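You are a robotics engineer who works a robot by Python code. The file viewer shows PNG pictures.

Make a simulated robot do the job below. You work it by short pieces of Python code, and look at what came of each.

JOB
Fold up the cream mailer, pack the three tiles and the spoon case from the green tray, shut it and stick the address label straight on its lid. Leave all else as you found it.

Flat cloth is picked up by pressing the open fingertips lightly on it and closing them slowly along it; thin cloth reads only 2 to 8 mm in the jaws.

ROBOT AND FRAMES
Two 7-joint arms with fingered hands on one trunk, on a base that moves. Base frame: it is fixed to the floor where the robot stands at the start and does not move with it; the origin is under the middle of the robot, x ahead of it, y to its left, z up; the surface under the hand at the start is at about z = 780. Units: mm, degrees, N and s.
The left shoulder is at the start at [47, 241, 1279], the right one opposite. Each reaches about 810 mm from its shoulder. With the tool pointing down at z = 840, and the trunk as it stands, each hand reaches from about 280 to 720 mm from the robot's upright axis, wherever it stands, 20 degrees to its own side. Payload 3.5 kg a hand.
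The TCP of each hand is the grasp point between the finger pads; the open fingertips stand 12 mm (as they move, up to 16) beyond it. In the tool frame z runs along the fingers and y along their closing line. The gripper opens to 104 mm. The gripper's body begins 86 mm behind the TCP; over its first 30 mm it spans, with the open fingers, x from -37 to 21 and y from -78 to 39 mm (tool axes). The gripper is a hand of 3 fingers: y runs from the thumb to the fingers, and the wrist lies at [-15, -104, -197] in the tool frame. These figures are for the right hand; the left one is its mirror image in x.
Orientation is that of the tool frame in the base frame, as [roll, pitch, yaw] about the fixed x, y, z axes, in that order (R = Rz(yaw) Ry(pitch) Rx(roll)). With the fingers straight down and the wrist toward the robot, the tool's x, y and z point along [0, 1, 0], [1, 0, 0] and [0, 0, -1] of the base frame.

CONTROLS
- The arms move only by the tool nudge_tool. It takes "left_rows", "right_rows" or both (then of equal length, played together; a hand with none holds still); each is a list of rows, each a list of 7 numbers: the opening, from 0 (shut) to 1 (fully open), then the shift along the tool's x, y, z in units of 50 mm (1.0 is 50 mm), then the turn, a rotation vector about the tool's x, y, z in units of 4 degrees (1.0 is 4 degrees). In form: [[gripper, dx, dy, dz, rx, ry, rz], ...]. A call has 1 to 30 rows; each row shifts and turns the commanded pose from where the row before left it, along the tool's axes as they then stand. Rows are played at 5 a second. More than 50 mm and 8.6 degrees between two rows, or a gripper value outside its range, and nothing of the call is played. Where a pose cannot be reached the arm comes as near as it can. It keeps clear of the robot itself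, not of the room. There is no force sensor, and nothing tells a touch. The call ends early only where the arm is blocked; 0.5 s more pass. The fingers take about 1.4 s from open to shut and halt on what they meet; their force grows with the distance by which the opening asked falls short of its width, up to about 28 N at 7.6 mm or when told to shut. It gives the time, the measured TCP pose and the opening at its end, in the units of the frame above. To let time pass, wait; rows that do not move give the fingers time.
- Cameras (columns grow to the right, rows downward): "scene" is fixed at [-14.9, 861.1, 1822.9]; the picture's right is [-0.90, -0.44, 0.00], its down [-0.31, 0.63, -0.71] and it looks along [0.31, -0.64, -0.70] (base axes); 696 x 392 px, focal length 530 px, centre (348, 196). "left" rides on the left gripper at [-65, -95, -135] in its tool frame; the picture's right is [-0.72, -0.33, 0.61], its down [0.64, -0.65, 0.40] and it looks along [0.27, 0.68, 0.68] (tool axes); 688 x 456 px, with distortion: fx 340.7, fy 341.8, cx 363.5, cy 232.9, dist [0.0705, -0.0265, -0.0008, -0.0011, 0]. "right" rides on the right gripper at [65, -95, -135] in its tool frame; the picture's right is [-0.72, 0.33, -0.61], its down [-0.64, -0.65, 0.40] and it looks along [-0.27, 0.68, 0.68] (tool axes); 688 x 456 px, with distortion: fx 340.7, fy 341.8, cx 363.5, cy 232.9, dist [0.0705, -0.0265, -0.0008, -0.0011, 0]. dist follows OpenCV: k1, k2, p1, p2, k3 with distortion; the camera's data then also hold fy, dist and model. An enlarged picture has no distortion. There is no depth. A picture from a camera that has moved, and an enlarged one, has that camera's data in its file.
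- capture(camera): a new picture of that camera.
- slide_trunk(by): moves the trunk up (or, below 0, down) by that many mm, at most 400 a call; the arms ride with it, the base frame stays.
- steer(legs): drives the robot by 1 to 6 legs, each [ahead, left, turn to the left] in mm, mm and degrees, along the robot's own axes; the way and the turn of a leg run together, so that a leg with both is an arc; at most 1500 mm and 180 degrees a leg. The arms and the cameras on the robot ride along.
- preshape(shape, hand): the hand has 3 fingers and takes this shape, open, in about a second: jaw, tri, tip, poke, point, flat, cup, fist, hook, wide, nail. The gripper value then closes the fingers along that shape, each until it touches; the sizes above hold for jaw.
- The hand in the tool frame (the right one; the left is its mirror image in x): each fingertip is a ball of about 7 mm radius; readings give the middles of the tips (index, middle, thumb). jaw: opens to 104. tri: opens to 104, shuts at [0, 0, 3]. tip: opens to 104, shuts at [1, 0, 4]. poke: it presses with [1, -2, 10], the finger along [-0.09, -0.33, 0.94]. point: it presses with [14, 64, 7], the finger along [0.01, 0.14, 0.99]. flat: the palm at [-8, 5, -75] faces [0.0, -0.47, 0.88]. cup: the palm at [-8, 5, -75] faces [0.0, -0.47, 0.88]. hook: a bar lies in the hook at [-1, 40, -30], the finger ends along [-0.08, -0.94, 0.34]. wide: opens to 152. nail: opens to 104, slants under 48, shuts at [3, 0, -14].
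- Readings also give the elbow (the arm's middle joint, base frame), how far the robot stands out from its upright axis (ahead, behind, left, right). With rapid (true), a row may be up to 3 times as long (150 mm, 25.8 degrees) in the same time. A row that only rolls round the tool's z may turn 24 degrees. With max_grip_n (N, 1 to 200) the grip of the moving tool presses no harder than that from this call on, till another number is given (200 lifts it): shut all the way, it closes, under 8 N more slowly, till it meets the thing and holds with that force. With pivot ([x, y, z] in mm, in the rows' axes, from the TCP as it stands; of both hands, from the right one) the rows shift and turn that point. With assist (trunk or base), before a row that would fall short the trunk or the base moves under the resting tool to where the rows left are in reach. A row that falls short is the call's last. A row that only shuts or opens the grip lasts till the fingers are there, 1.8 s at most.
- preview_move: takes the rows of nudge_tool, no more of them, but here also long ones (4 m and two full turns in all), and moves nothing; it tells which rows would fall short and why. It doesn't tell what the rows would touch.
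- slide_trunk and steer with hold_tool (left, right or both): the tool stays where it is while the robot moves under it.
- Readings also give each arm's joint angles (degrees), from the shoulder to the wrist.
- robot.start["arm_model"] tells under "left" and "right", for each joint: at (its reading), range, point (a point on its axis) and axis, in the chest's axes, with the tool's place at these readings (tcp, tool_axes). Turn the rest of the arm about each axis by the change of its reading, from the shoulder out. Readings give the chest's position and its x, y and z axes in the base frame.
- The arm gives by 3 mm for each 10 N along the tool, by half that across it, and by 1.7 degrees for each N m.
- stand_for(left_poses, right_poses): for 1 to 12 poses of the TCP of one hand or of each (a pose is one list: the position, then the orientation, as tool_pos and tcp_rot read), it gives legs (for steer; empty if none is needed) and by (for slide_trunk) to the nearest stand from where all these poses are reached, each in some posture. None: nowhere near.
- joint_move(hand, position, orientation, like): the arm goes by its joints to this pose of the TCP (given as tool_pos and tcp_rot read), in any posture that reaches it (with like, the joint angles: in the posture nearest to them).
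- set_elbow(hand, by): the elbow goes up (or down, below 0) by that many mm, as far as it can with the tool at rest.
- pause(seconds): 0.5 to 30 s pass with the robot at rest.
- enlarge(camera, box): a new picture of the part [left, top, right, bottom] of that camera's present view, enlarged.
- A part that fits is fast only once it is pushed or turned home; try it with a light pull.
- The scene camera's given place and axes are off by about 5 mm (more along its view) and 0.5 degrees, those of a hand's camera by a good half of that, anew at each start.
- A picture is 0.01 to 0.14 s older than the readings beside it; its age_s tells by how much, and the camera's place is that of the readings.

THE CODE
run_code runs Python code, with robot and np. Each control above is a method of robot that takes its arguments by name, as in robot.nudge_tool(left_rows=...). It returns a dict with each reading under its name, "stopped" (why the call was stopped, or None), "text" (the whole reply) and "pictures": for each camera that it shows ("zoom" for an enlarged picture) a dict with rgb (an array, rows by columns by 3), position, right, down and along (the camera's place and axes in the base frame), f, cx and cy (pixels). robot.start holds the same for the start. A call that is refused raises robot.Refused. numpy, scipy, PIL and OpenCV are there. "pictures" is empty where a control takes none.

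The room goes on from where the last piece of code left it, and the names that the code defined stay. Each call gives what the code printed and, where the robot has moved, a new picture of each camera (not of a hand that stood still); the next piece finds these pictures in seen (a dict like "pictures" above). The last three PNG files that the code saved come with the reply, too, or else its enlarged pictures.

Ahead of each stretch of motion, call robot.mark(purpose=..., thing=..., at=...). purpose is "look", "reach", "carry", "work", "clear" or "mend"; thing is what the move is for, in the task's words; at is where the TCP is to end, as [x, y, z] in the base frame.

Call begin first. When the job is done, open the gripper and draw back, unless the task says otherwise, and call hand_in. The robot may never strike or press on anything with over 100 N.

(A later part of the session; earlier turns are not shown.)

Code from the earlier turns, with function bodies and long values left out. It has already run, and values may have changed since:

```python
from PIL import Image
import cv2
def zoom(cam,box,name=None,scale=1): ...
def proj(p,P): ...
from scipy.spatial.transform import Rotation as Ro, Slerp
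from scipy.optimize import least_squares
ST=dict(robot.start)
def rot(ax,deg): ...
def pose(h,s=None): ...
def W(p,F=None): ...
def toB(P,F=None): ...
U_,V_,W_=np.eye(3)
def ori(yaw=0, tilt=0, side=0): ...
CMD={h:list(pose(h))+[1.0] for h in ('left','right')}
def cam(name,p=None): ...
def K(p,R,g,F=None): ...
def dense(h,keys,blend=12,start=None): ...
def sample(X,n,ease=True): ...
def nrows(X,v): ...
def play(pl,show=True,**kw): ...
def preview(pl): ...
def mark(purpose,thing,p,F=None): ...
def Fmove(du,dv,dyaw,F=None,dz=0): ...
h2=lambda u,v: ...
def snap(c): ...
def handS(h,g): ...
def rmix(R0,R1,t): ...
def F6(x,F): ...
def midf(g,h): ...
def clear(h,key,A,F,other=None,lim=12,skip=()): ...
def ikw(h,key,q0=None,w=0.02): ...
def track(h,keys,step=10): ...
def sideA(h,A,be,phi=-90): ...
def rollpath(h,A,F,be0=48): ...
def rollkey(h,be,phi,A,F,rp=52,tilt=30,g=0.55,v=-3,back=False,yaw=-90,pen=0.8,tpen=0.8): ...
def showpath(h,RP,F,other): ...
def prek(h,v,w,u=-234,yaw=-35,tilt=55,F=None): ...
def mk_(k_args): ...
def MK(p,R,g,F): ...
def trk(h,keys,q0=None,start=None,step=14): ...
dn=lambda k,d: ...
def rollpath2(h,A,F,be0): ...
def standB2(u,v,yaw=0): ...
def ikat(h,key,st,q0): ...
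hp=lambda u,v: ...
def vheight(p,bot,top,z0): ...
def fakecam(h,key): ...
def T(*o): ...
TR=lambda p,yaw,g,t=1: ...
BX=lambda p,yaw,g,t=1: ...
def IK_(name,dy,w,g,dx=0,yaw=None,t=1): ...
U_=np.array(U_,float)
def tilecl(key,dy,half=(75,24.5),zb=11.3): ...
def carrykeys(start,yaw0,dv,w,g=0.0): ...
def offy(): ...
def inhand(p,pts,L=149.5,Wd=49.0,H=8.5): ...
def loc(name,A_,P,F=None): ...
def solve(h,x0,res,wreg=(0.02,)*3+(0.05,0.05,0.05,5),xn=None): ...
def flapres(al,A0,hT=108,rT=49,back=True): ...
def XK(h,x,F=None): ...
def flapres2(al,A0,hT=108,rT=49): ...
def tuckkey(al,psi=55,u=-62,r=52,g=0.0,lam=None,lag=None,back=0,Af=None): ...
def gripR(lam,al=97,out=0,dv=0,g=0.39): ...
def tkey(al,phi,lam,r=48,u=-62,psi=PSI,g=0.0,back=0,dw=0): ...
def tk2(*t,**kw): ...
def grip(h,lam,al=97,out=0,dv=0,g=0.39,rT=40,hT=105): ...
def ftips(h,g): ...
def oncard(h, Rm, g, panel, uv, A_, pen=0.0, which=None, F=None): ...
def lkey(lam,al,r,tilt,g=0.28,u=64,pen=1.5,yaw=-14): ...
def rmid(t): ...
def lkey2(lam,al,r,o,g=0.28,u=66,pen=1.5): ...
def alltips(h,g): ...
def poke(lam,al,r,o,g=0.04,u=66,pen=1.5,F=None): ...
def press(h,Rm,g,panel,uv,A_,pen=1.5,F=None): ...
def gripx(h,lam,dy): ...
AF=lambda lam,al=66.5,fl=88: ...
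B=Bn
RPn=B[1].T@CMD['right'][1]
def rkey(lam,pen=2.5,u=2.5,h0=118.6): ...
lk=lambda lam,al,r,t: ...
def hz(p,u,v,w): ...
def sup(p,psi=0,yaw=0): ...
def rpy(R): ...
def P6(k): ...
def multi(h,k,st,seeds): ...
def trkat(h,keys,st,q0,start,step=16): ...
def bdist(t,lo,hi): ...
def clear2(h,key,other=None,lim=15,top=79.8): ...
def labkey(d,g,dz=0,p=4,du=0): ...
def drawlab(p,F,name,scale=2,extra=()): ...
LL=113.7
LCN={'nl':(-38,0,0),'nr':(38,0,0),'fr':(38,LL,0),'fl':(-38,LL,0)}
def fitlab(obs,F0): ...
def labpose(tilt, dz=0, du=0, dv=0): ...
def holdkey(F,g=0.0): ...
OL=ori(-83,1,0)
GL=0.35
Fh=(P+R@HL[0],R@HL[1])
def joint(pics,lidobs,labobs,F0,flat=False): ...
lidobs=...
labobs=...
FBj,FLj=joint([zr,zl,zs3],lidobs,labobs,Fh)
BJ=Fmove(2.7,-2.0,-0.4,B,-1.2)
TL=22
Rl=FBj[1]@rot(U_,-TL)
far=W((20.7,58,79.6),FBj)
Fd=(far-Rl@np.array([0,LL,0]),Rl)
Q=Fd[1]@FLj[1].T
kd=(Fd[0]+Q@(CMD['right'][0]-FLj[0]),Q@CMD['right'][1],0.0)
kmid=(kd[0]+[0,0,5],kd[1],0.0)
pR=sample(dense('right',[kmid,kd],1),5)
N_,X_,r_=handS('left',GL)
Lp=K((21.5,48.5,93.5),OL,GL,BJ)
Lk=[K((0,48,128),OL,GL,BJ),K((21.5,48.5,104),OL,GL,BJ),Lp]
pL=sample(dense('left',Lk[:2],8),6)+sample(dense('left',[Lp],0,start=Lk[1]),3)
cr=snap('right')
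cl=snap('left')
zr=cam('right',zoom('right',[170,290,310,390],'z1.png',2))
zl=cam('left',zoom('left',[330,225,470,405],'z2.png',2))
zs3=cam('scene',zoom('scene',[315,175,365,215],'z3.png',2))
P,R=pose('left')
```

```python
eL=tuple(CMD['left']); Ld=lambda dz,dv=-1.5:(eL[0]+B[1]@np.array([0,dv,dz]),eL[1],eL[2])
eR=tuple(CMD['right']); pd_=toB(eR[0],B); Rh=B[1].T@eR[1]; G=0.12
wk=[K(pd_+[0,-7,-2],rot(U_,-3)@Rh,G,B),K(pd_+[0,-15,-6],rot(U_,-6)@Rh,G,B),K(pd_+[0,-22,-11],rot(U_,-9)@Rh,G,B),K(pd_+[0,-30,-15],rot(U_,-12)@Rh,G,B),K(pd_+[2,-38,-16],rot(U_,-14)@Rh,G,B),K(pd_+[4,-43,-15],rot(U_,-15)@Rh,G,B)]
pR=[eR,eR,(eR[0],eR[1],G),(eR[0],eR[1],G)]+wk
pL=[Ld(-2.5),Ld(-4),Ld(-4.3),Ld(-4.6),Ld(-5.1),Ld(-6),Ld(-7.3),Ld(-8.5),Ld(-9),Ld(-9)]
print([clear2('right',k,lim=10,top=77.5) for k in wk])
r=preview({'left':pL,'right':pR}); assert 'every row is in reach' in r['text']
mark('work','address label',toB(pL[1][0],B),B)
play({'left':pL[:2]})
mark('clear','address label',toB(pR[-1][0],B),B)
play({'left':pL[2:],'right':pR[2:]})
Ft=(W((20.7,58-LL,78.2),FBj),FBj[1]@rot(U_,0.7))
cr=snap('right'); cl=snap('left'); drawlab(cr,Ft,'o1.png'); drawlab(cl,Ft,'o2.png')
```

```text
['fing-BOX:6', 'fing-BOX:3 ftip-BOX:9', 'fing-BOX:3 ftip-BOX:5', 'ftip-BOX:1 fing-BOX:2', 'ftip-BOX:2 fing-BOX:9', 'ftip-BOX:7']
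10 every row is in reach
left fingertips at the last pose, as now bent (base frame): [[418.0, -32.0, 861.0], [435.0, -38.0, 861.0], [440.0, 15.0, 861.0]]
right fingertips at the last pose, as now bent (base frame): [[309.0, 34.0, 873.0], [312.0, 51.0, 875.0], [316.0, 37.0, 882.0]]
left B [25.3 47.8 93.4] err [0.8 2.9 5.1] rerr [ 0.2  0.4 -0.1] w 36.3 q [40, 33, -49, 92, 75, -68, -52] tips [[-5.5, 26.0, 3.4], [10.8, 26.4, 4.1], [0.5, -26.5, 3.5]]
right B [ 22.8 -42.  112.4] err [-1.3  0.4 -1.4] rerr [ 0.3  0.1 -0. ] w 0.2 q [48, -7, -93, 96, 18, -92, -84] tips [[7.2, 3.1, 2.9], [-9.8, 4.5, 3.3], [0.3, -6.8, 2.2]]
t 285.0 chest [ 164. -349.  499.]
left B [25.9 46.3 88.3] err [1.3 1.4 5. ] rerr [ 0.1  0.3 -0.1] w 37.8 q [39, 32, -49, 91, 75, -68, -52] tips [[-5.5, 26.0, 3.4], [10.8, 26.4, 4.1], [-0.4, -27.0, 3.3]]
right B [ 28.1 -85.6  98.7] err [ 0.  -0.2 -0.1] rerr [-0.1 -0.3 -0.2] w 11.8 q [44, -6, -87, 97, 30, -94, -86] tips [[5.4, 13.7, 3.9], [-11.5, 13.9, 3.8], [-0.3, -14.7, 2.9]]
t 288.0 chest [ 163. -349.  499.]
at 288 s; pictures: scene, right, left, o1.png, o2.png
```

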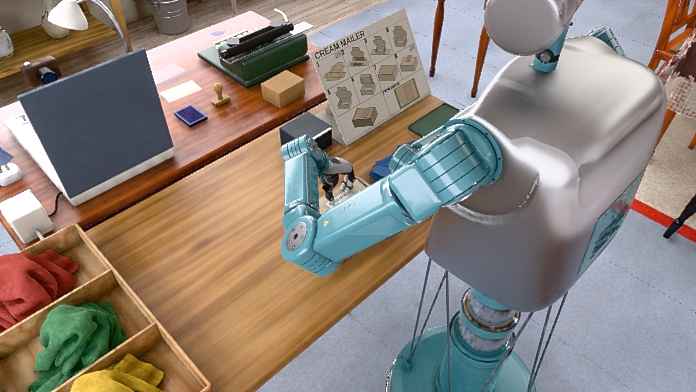

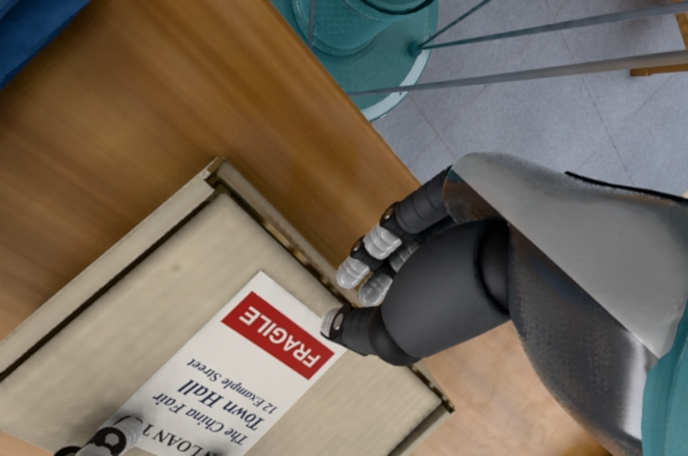

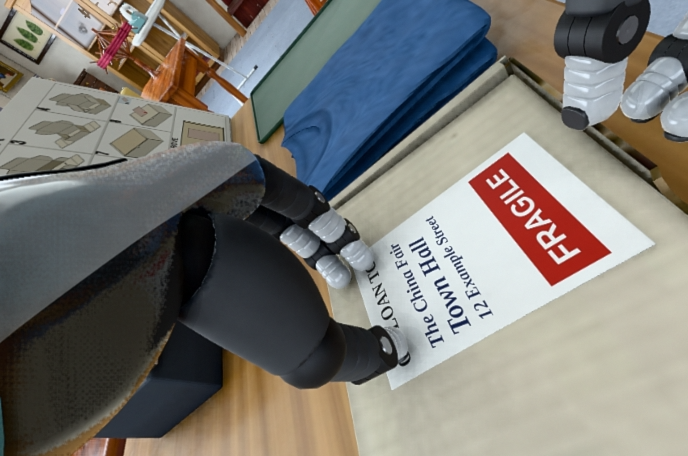

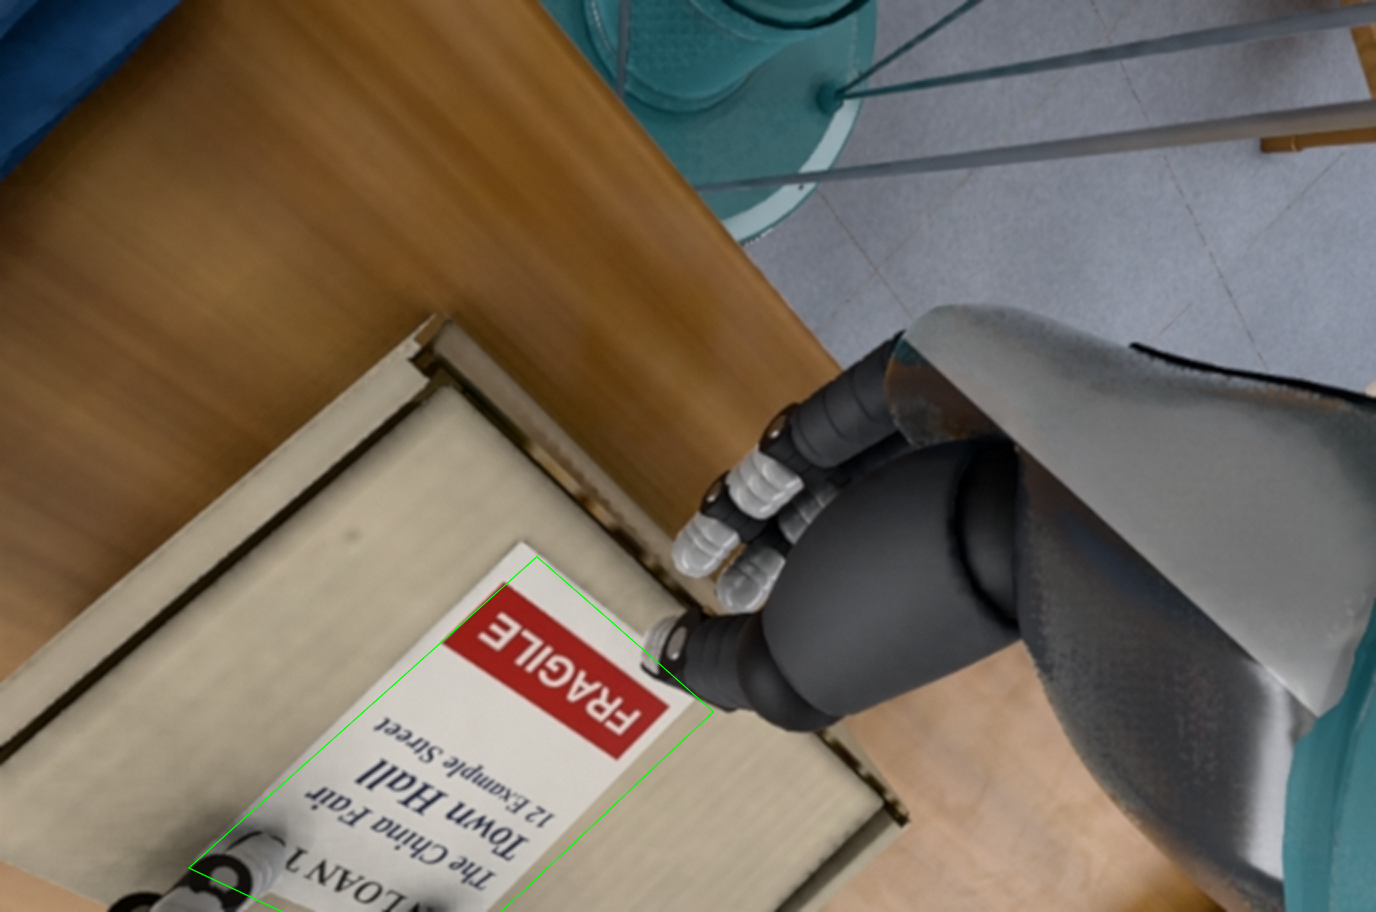

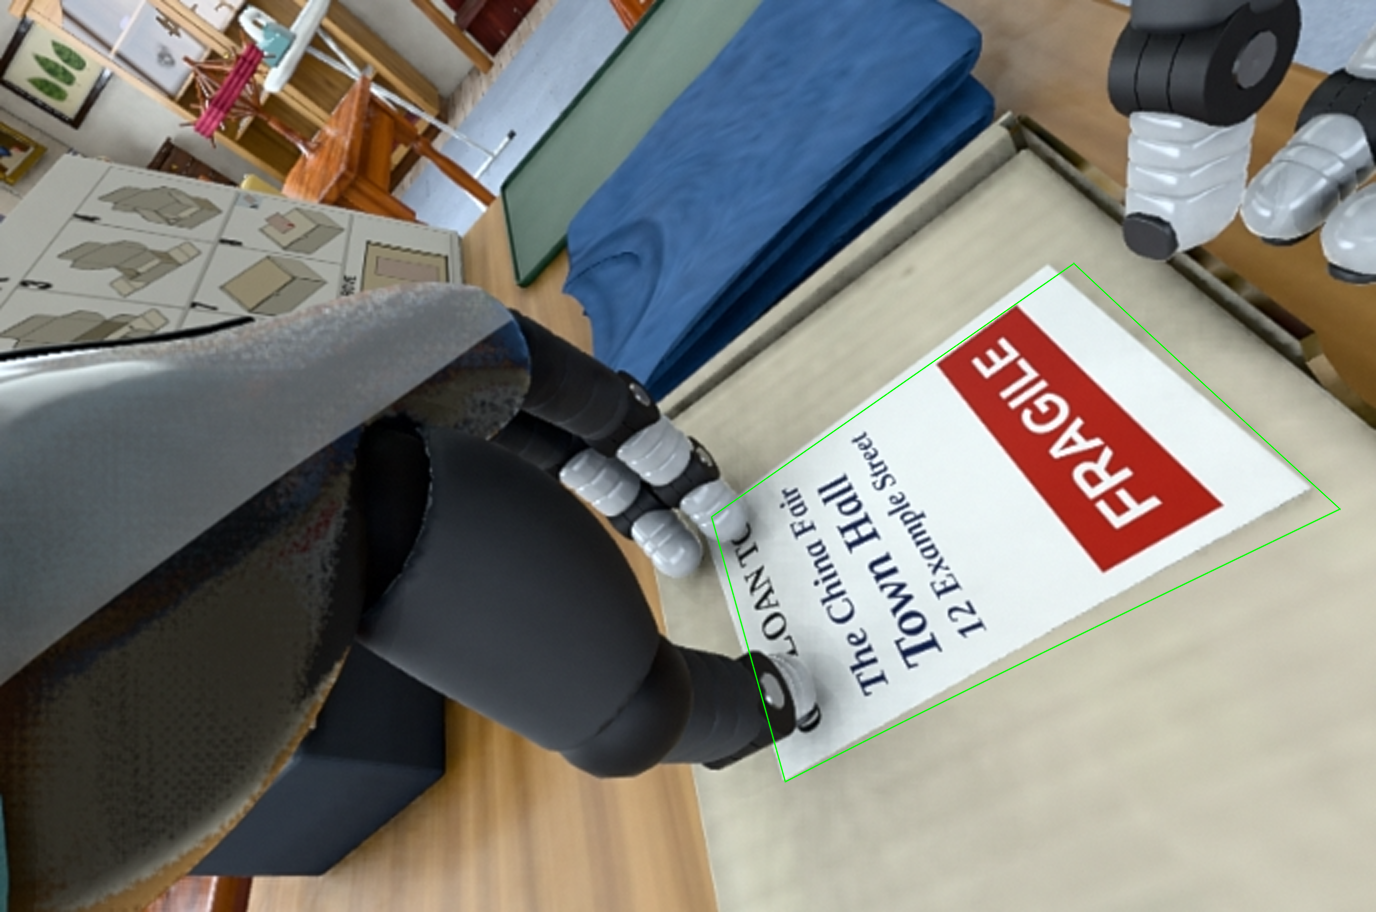

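```python
zr=cam('right',zoom('right',[0,140,480,456],'z1.png',2)); zl=cam('left',zoom('left',[310,40,688,420],'z2.png',2))
def topview(p,name,z=78.6,F=None):
    F=F or FBj; s=5; vs=95-np.arange(190*s)/s; us=-130+np.arange(260*s)/s; V,U=np.meshgrid(vs,us,indexing='ij')
    P=F[0]+np.stack([U,V,z+0.012*V],-1)@F[1].T; uv=proj(p,P).astype(np.float32)
    im=cv2.remap(p['rgb'],uv[...,0],uv[...,1],cv2.INTER_CUBIC)
    if name: Image.fromarray(im).save(name)
    return im
tv=topview(zr,'o1.png')
```

```text
at 288 s; pictures: z1.png, z2.png, o1.png
```

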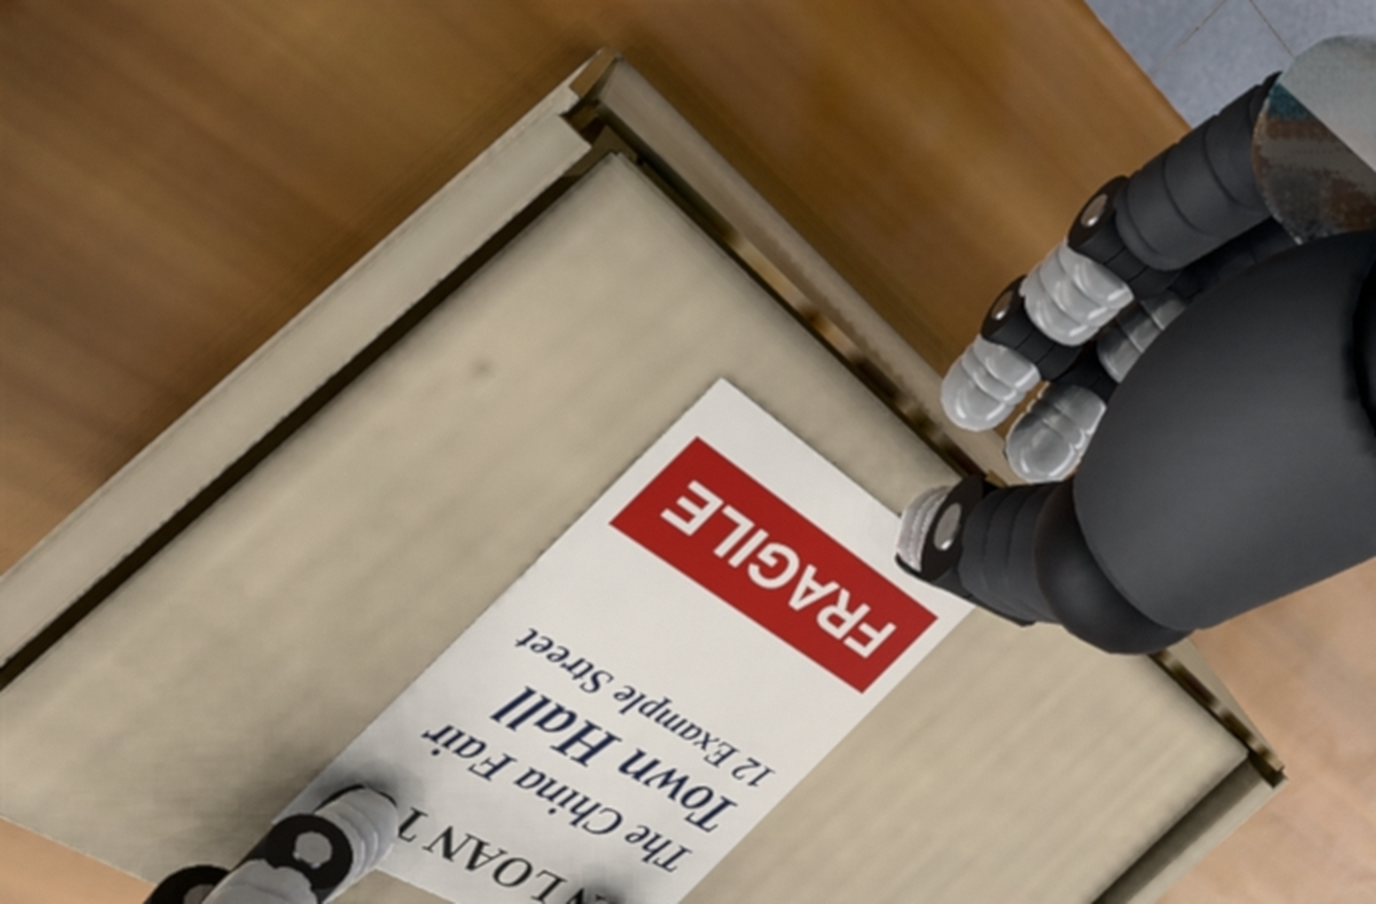

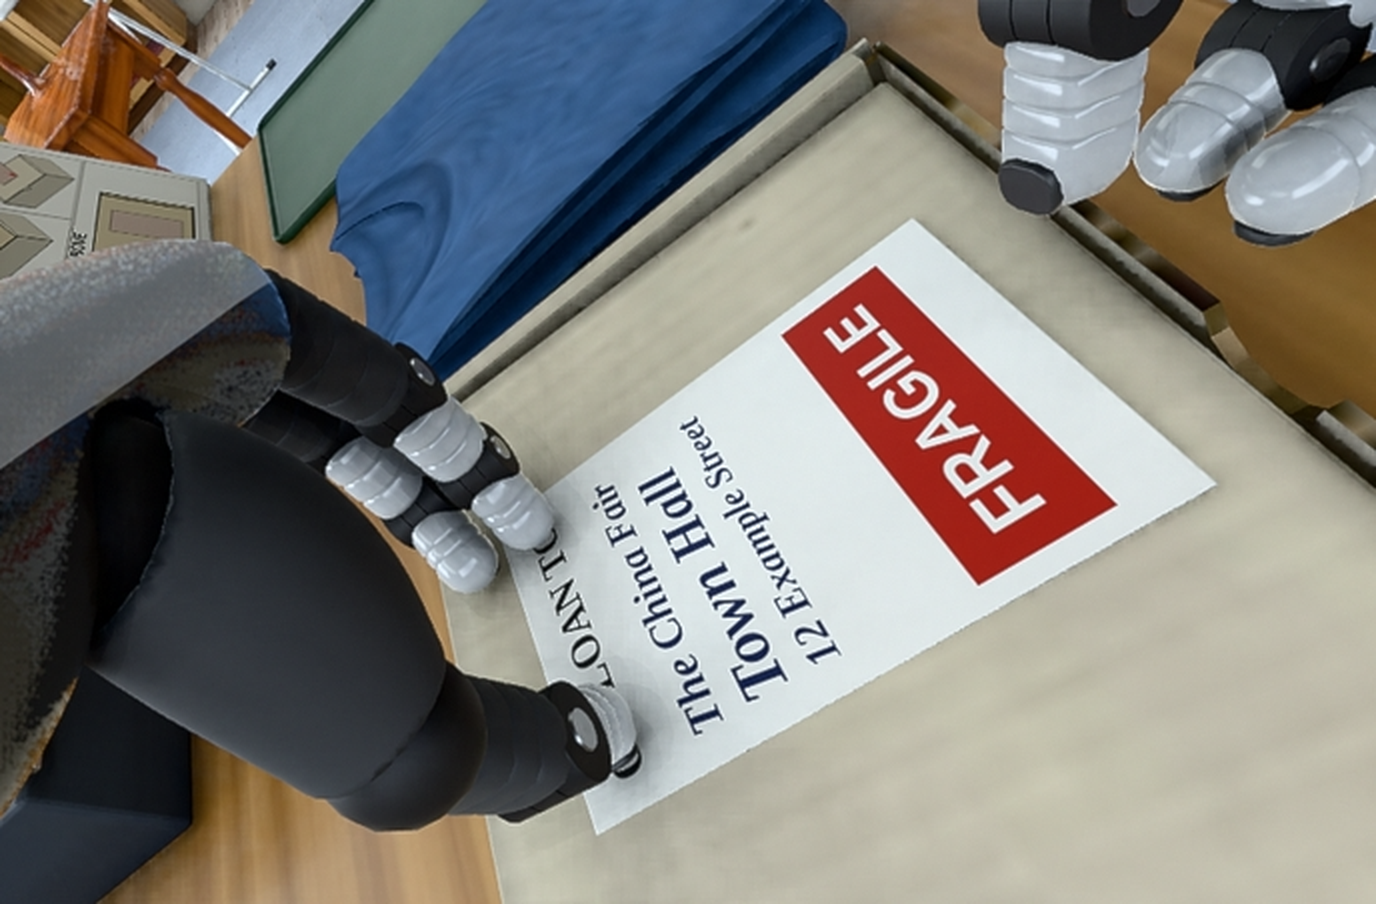

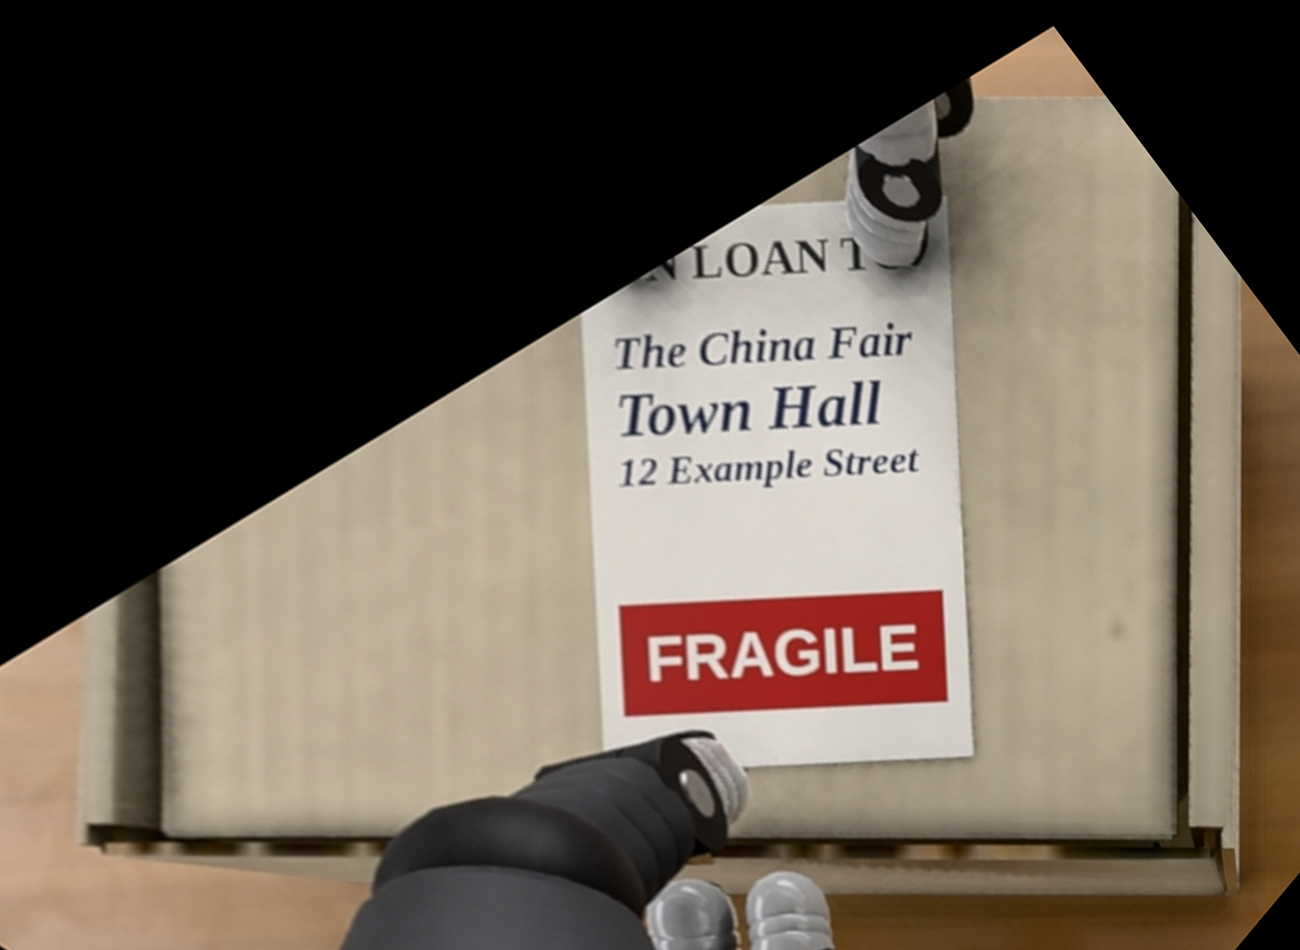

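```python
eL=tuple(CMD['left']); P,R=pose('left'); tips=P+np.array(ST['left_fingertips'])@R.T; piv=(tips[0]+tips[2])/2
def tw(a,dz):
    Z=rot(W_,a); c=np.array([piv[0],piv[1],0]); return (c+Z@(eL[0]-c)+[0,0,dz],Z@eL[1],eL[2])
pL=[tw(0,1.8),tw(-1.5,1.8),tw(-3,1.8),tw(-4,1.8)]
mark('work','address label',toB(pL[-1][0],B),B)
play({'left':pL})
zr2=cam('right',zoom('right',[0,140,480,456])); tv2=topview(zr2,'o1.png'); zl2=cam('left',zoom('left',[310,40,688,420],'z2.png',2))
d=np.abs(tv2.astype(int)-tv.astype(int)).clip(0,85).astype(np.uint8)*3; Image.fromarray(d).save('o2.png')
```

```text
left B [24.9 45.2 88.4] err [0.2 0.3 3.3] rerr [-0.2  0.3 -0. ] w 36.5 q [40, 32, -50, 89, 77, -70, -56] tips [[-6.0, 26.2, 4.4], [12.6, 25.7, 3.9], [-1.0, -26.0, 3.2]]
right B [ 28.  -85.4  98.6] err [-0.1 -0.1 -0.2] rerr [-0.1 -0.3 -0.2] w 11.8 q [44, -6, -87, 97, 30, -94, -86] tips [[5.4, 13.7, 3.9], [-11.5, 13.9, 3.8], [-0.3, -14.7, 2.9]]
t 289.3 chest [ 163. -349.  499.]
at 289 s; pictures: scene, left, o1.png, z2.png, o2.png
```

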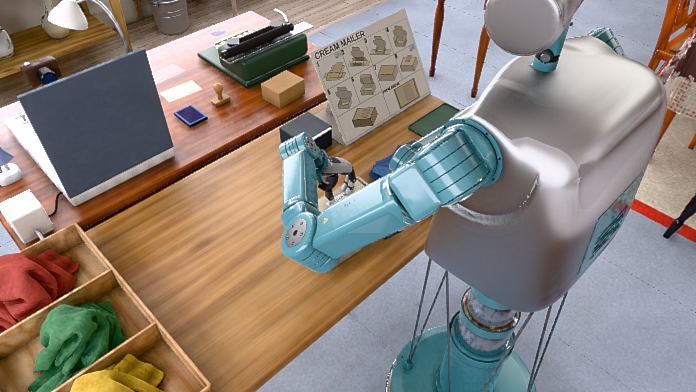

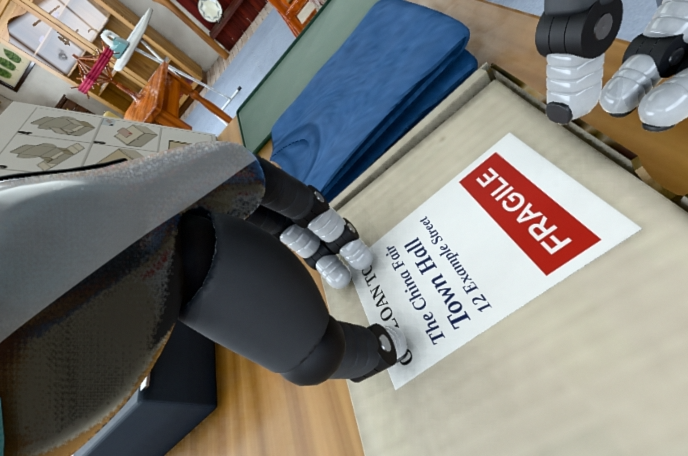

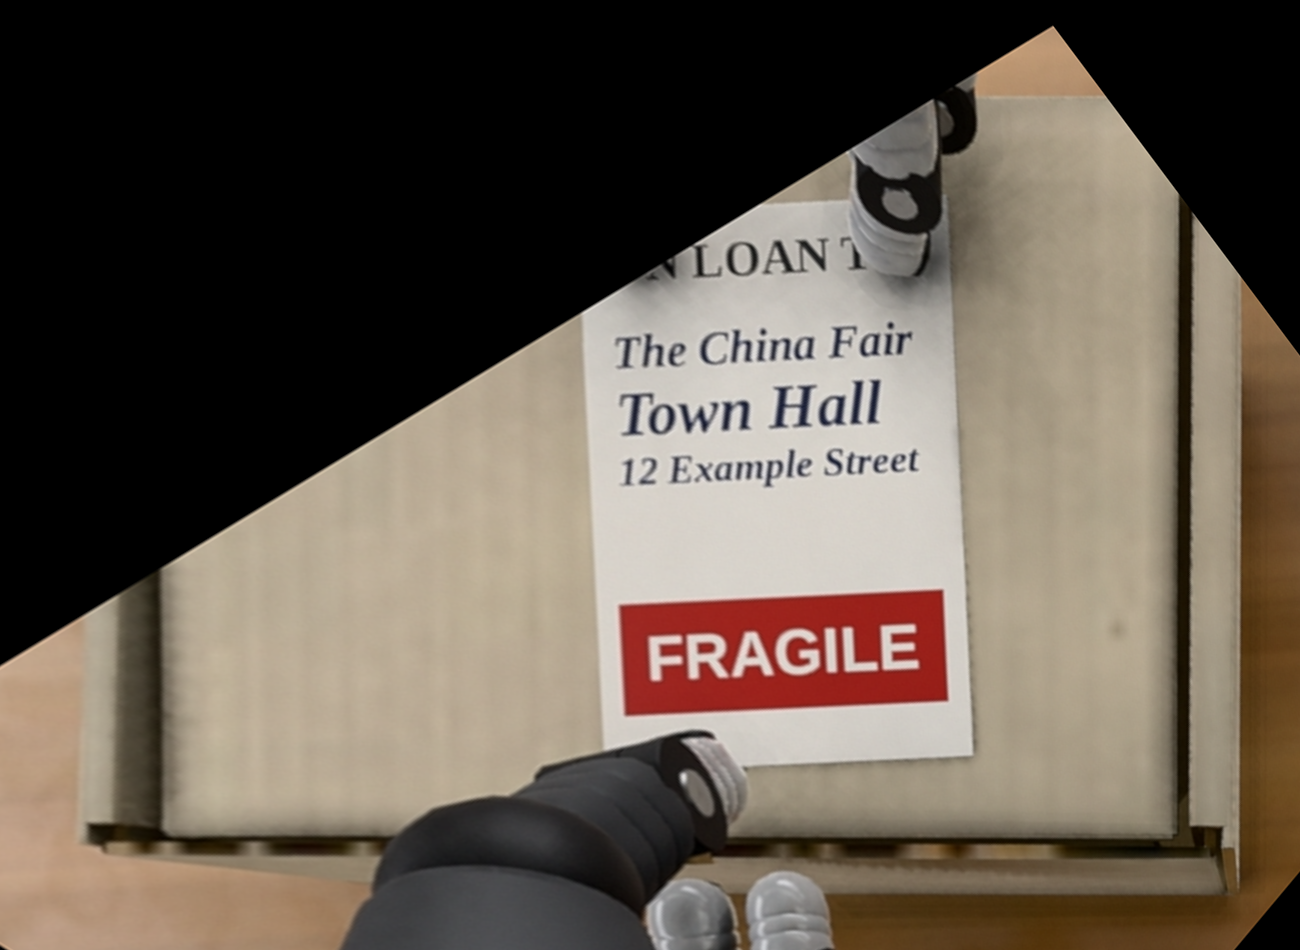

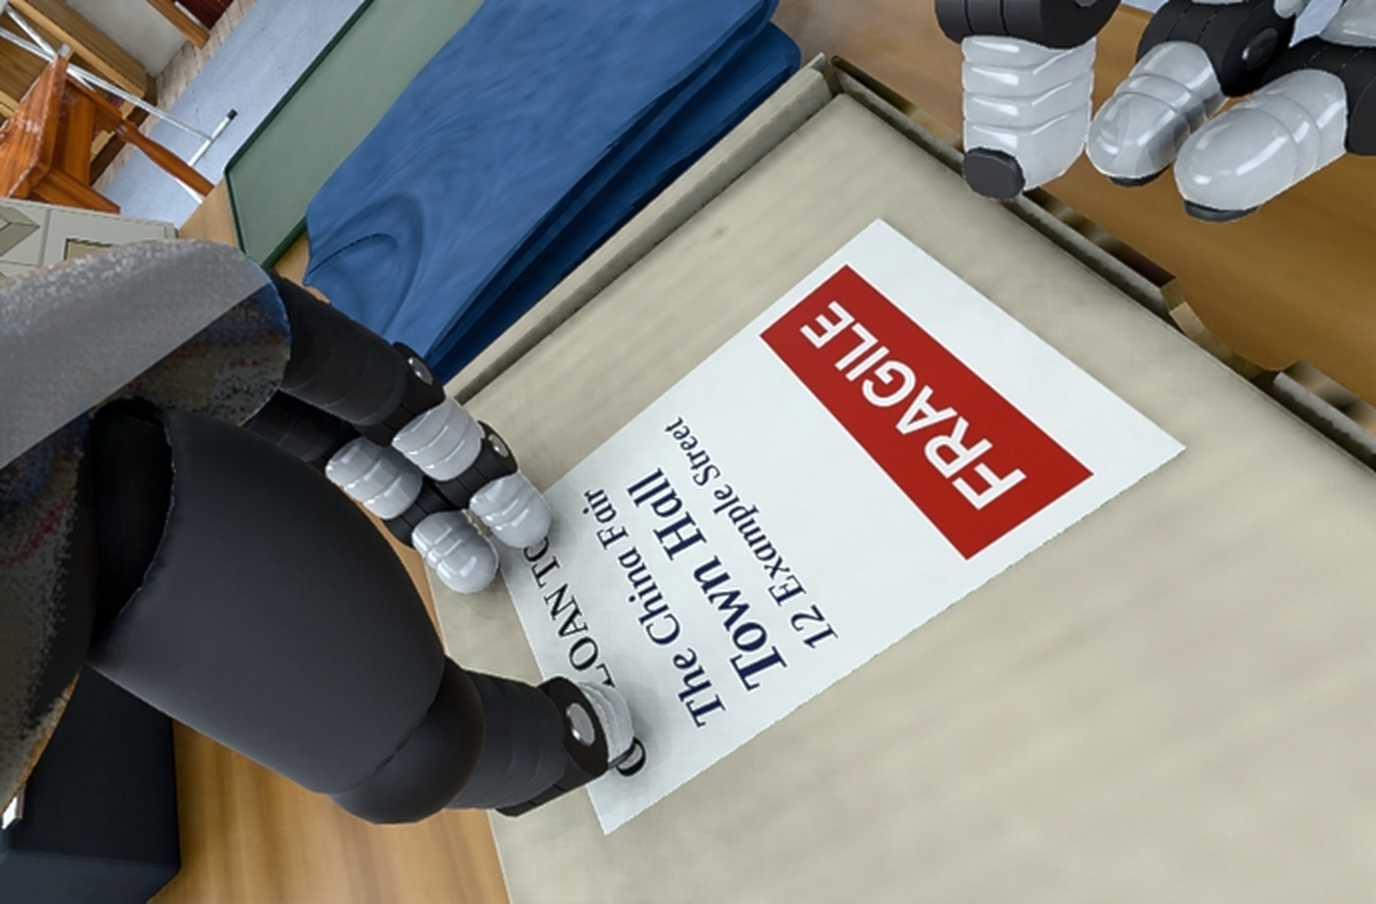

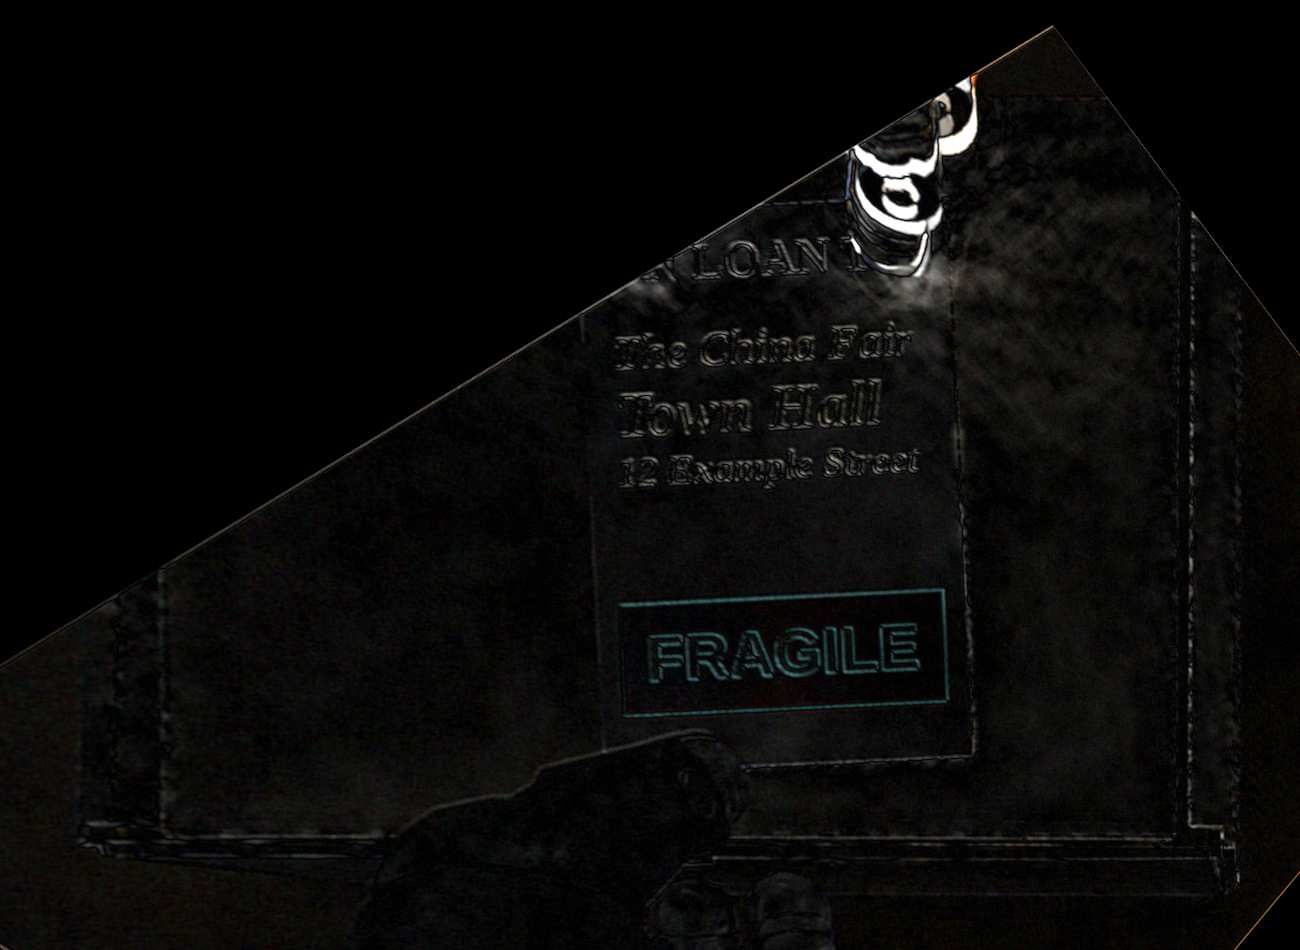

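```python
eL=tuple(CMD['left']); RLc=B[1].T@eL[1]; print(toB(eL[0],B).round(1))
LK=lambda u,v,w:K((u,v,w),RLc,GL,B)
eR=tuple(CMD['right']); Rr=B[1].T@eR[1]; Rend=rmix(Rr,RPn,0.55)
Rk=[K((60,-88,125),rmix(Rr,Rend,0.2),0.3,B),K((150,-60,190),rmix(Rr,Rend,0.7),0.8,B),K((205,-30,215),Rend,1.0,B)]
XR=dense('right',Rk,10); pR=sample(XR,13)
pL=[LK(24.7,45,92),LK(25,36,99),LK(25.5,16,99),LK(26.3,3,93),LK(26.5,2,86),LK(26.5,2,83),LK(26.5,2,83),
    LK(26.5,2,91),LK(27,-7,98),LK(28,-27,98),LK(28.5,-38,92),LK(28.6,-39,85),LK(28.6,-39,81.8),LK(28.6,-39,81.8)]
pR=pR+[pR[-1]]*(len(pL)-len(pR))
for a,b in zip(pL,pR): print(toB(b[0],B).round(),clear2('right',b,a,lim=30))
r=preview({'left':pL,'right':pR}); assert 'every row is in reach' in r['text']
mark('work','address label',toB(pL[-1][0],B),B)
play({'left':pL,'right':pR})
zs2=cam('scene',zoom('scene',[280,160,410,280],'z1.png',2))
```

```text
[24.6 44.9 85.1]
[ 32. -86. 102.] ftip-BOX:7 fing-BOX:15 ttip-BOX:23
[ 42. -87. 111.] ftip-BOX:14 fing-BOX:22
[ 57. -87. 122.] ftip-BOX:24
[ 73. -84. 134.] 
[ 89. -79. 146.] 
[106. -74. 158.] 
[122. -69. 170.] 
[138. -64. 182.] 
[155. -57. 192.] 
[172. -48. 200.] 
[188. -39. 207.] 
[201. -32. 213.] 
[205. -30. 215.] 
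[205. -30. 215.] 
14 every row is in reach
left fingertips at the last pose, as now bent (base frame): [[338.0, -3.0, 860.0], [355.0, -9.0, 860.0], [361.0, 44.0, 860.0]]
right fingertips at the last pose, as now bent (base frame): [[287.0, -133.0, 986.0], [302.0, -129.0, 993.0], [294.0, -159.0, 996.0]]
left B [ 29.2 -38.2  85.1] err [0.6 0.8 3.3] rerr [ 0.1  0.3 -0. ] w 37.9 q [31, 41, -51, 109, 72, -65, -46] tips [[-6.0, 26.2, 4.4], [11.3, 24.7, 3.6], [0.3, -25.7, 2.5]]
right B [204.3 -31.  214.5] err [-0.7 -1.  -0.5] rerr [ 0.2  0.1 -0.1] w 99.1 q [35, 30, -47, 136, 51, -89, -52] tips [[5.5, 58.8, 3.0], [-10.4, 58.7, 4.0], [0.0, -59.0, 1.8]]
t 292.6 chest [ 164. -350.  499.]
at 293 s; pictures: scene, right, left, z1.png
```

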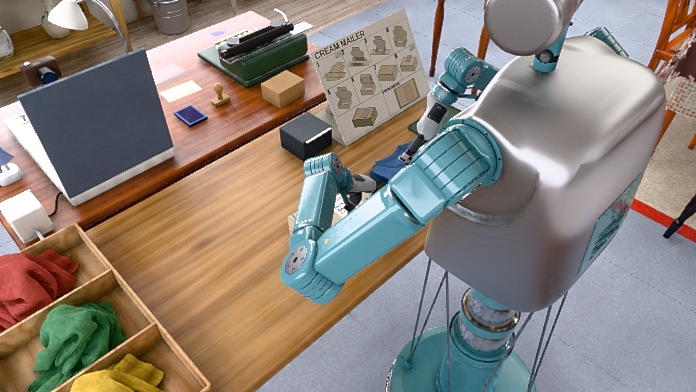

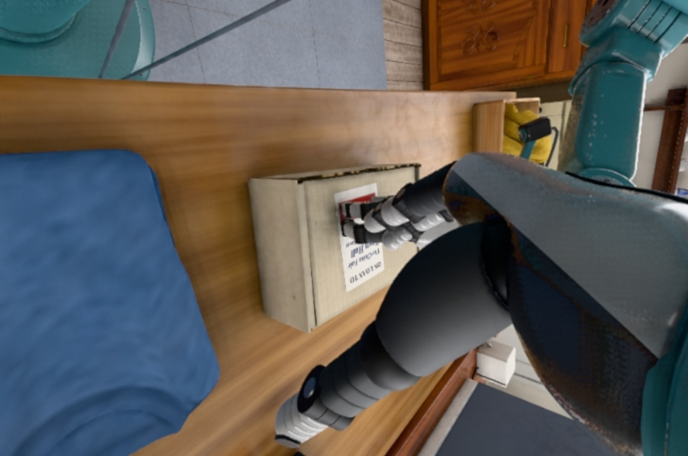

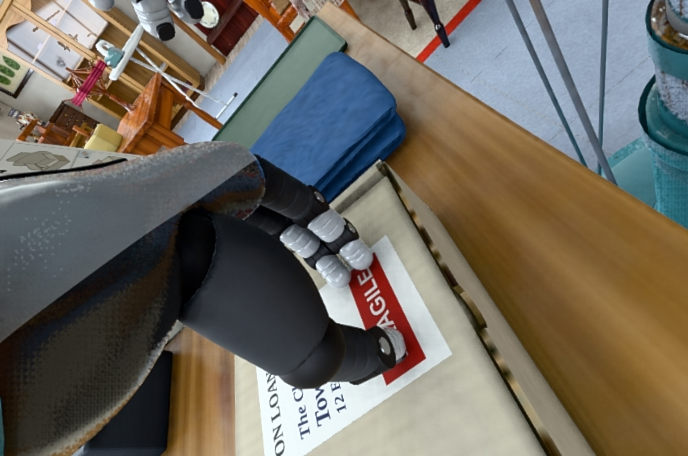

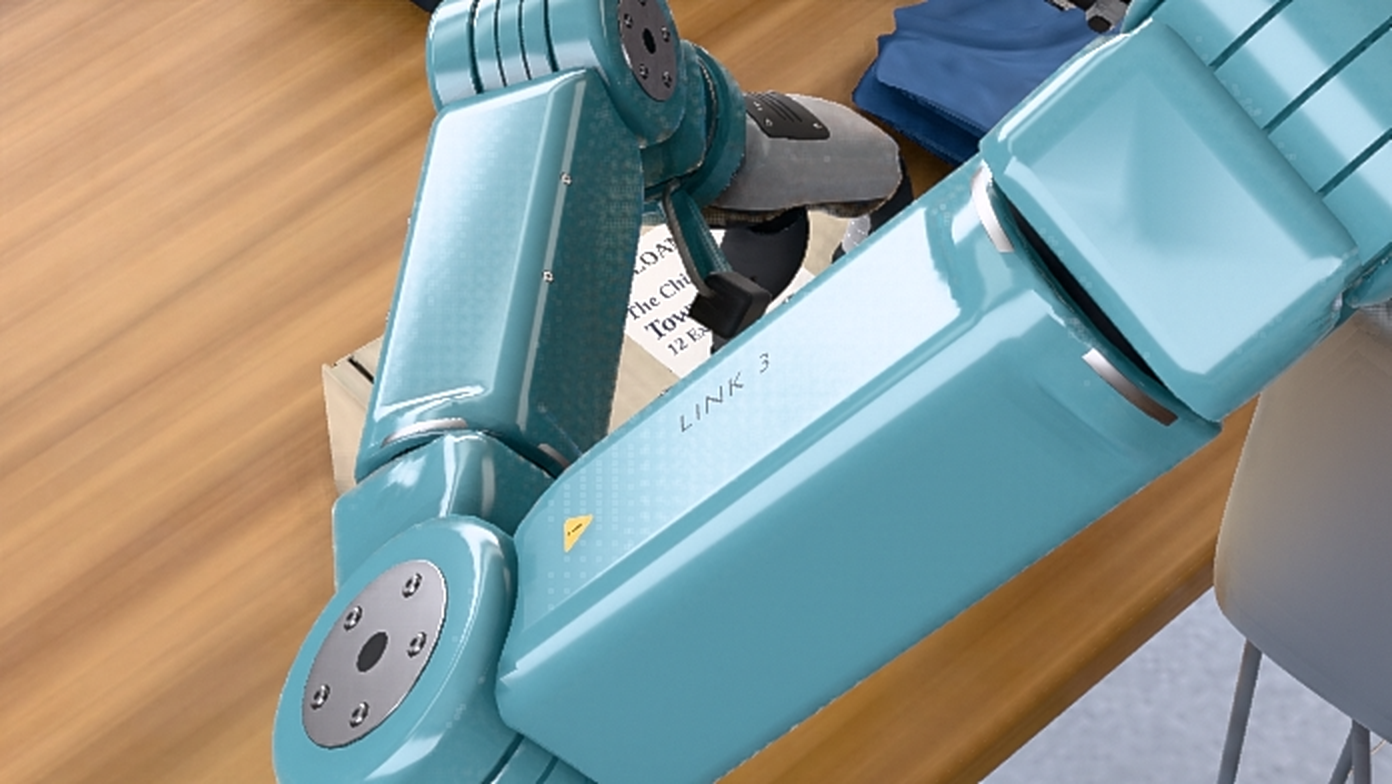

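```python
Rend=ori(-55,22,0)
Lk=[LK(28,-39,105),K((-20,-45,160),rmix(RLc,Rend,0.25),0.6,B),K((-200,-70,205),Rend,1.0,B)]
XL=dense('left',Lk,10); pL=sample(XL,nrows(XL,32))
print([clear2('left',a,lim=15) for a in pL])
r=preview({'left':pL}); assert 'every row is in reach' in r['text']
mark('clear','address label',toB(pL[-1][0],B),B)
play({'left':pL},max_grip_n=200)
zs2=cam('scene',zoom('scene',[275,160,415,280],'z1.png',2)); zl=cam('left',zoom('left',[330,100,688,400],'z2.png',2)); zr=cam('right',zoom('right',[225,140,455,350],'z3.png',2))
```

```text
['ttip-BOX:-2 ftip-BOX:-1 fing-BOX:5 thumb-BOX:8', '', '', '', '', '', '', '', '', '', '']
11 every row is in reach
left fingertips at the last pose, as now bent (base frame): [[413.0, 216.0, 993.0], [429.0, 220.0, 992.0], [409.0, 264.0, 974.0]]
left B [-198.8  -70.4  205.8] err [ 1.2 -0.4  0.8] rerr [-0.2  0.2 -0.1] w 101.1 q [53, 100, -85, 115, 165, -34, -108] tips [[-5.3, 56.8, 2.1], [10.8, 59.3, 3.6], [0.1, -57.9, 2.0]]
right B [204.3 -30.5 214.3] err [-0.7 -0.5 -0.7] rerr [ 0.1  0.  -0.3] w 99.0 q [34, 30, -47, 136, 50, -89, -53] tips [[5.8, 57.9, 3.1], [-10.4, 58.7, 4.0], [0.0, -59.0, 1.8]]
t 295.7 chest [ 164. -349.  499.]
at 296 s; pictures: scene, left, z1.png, z2.png, z3.png
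```

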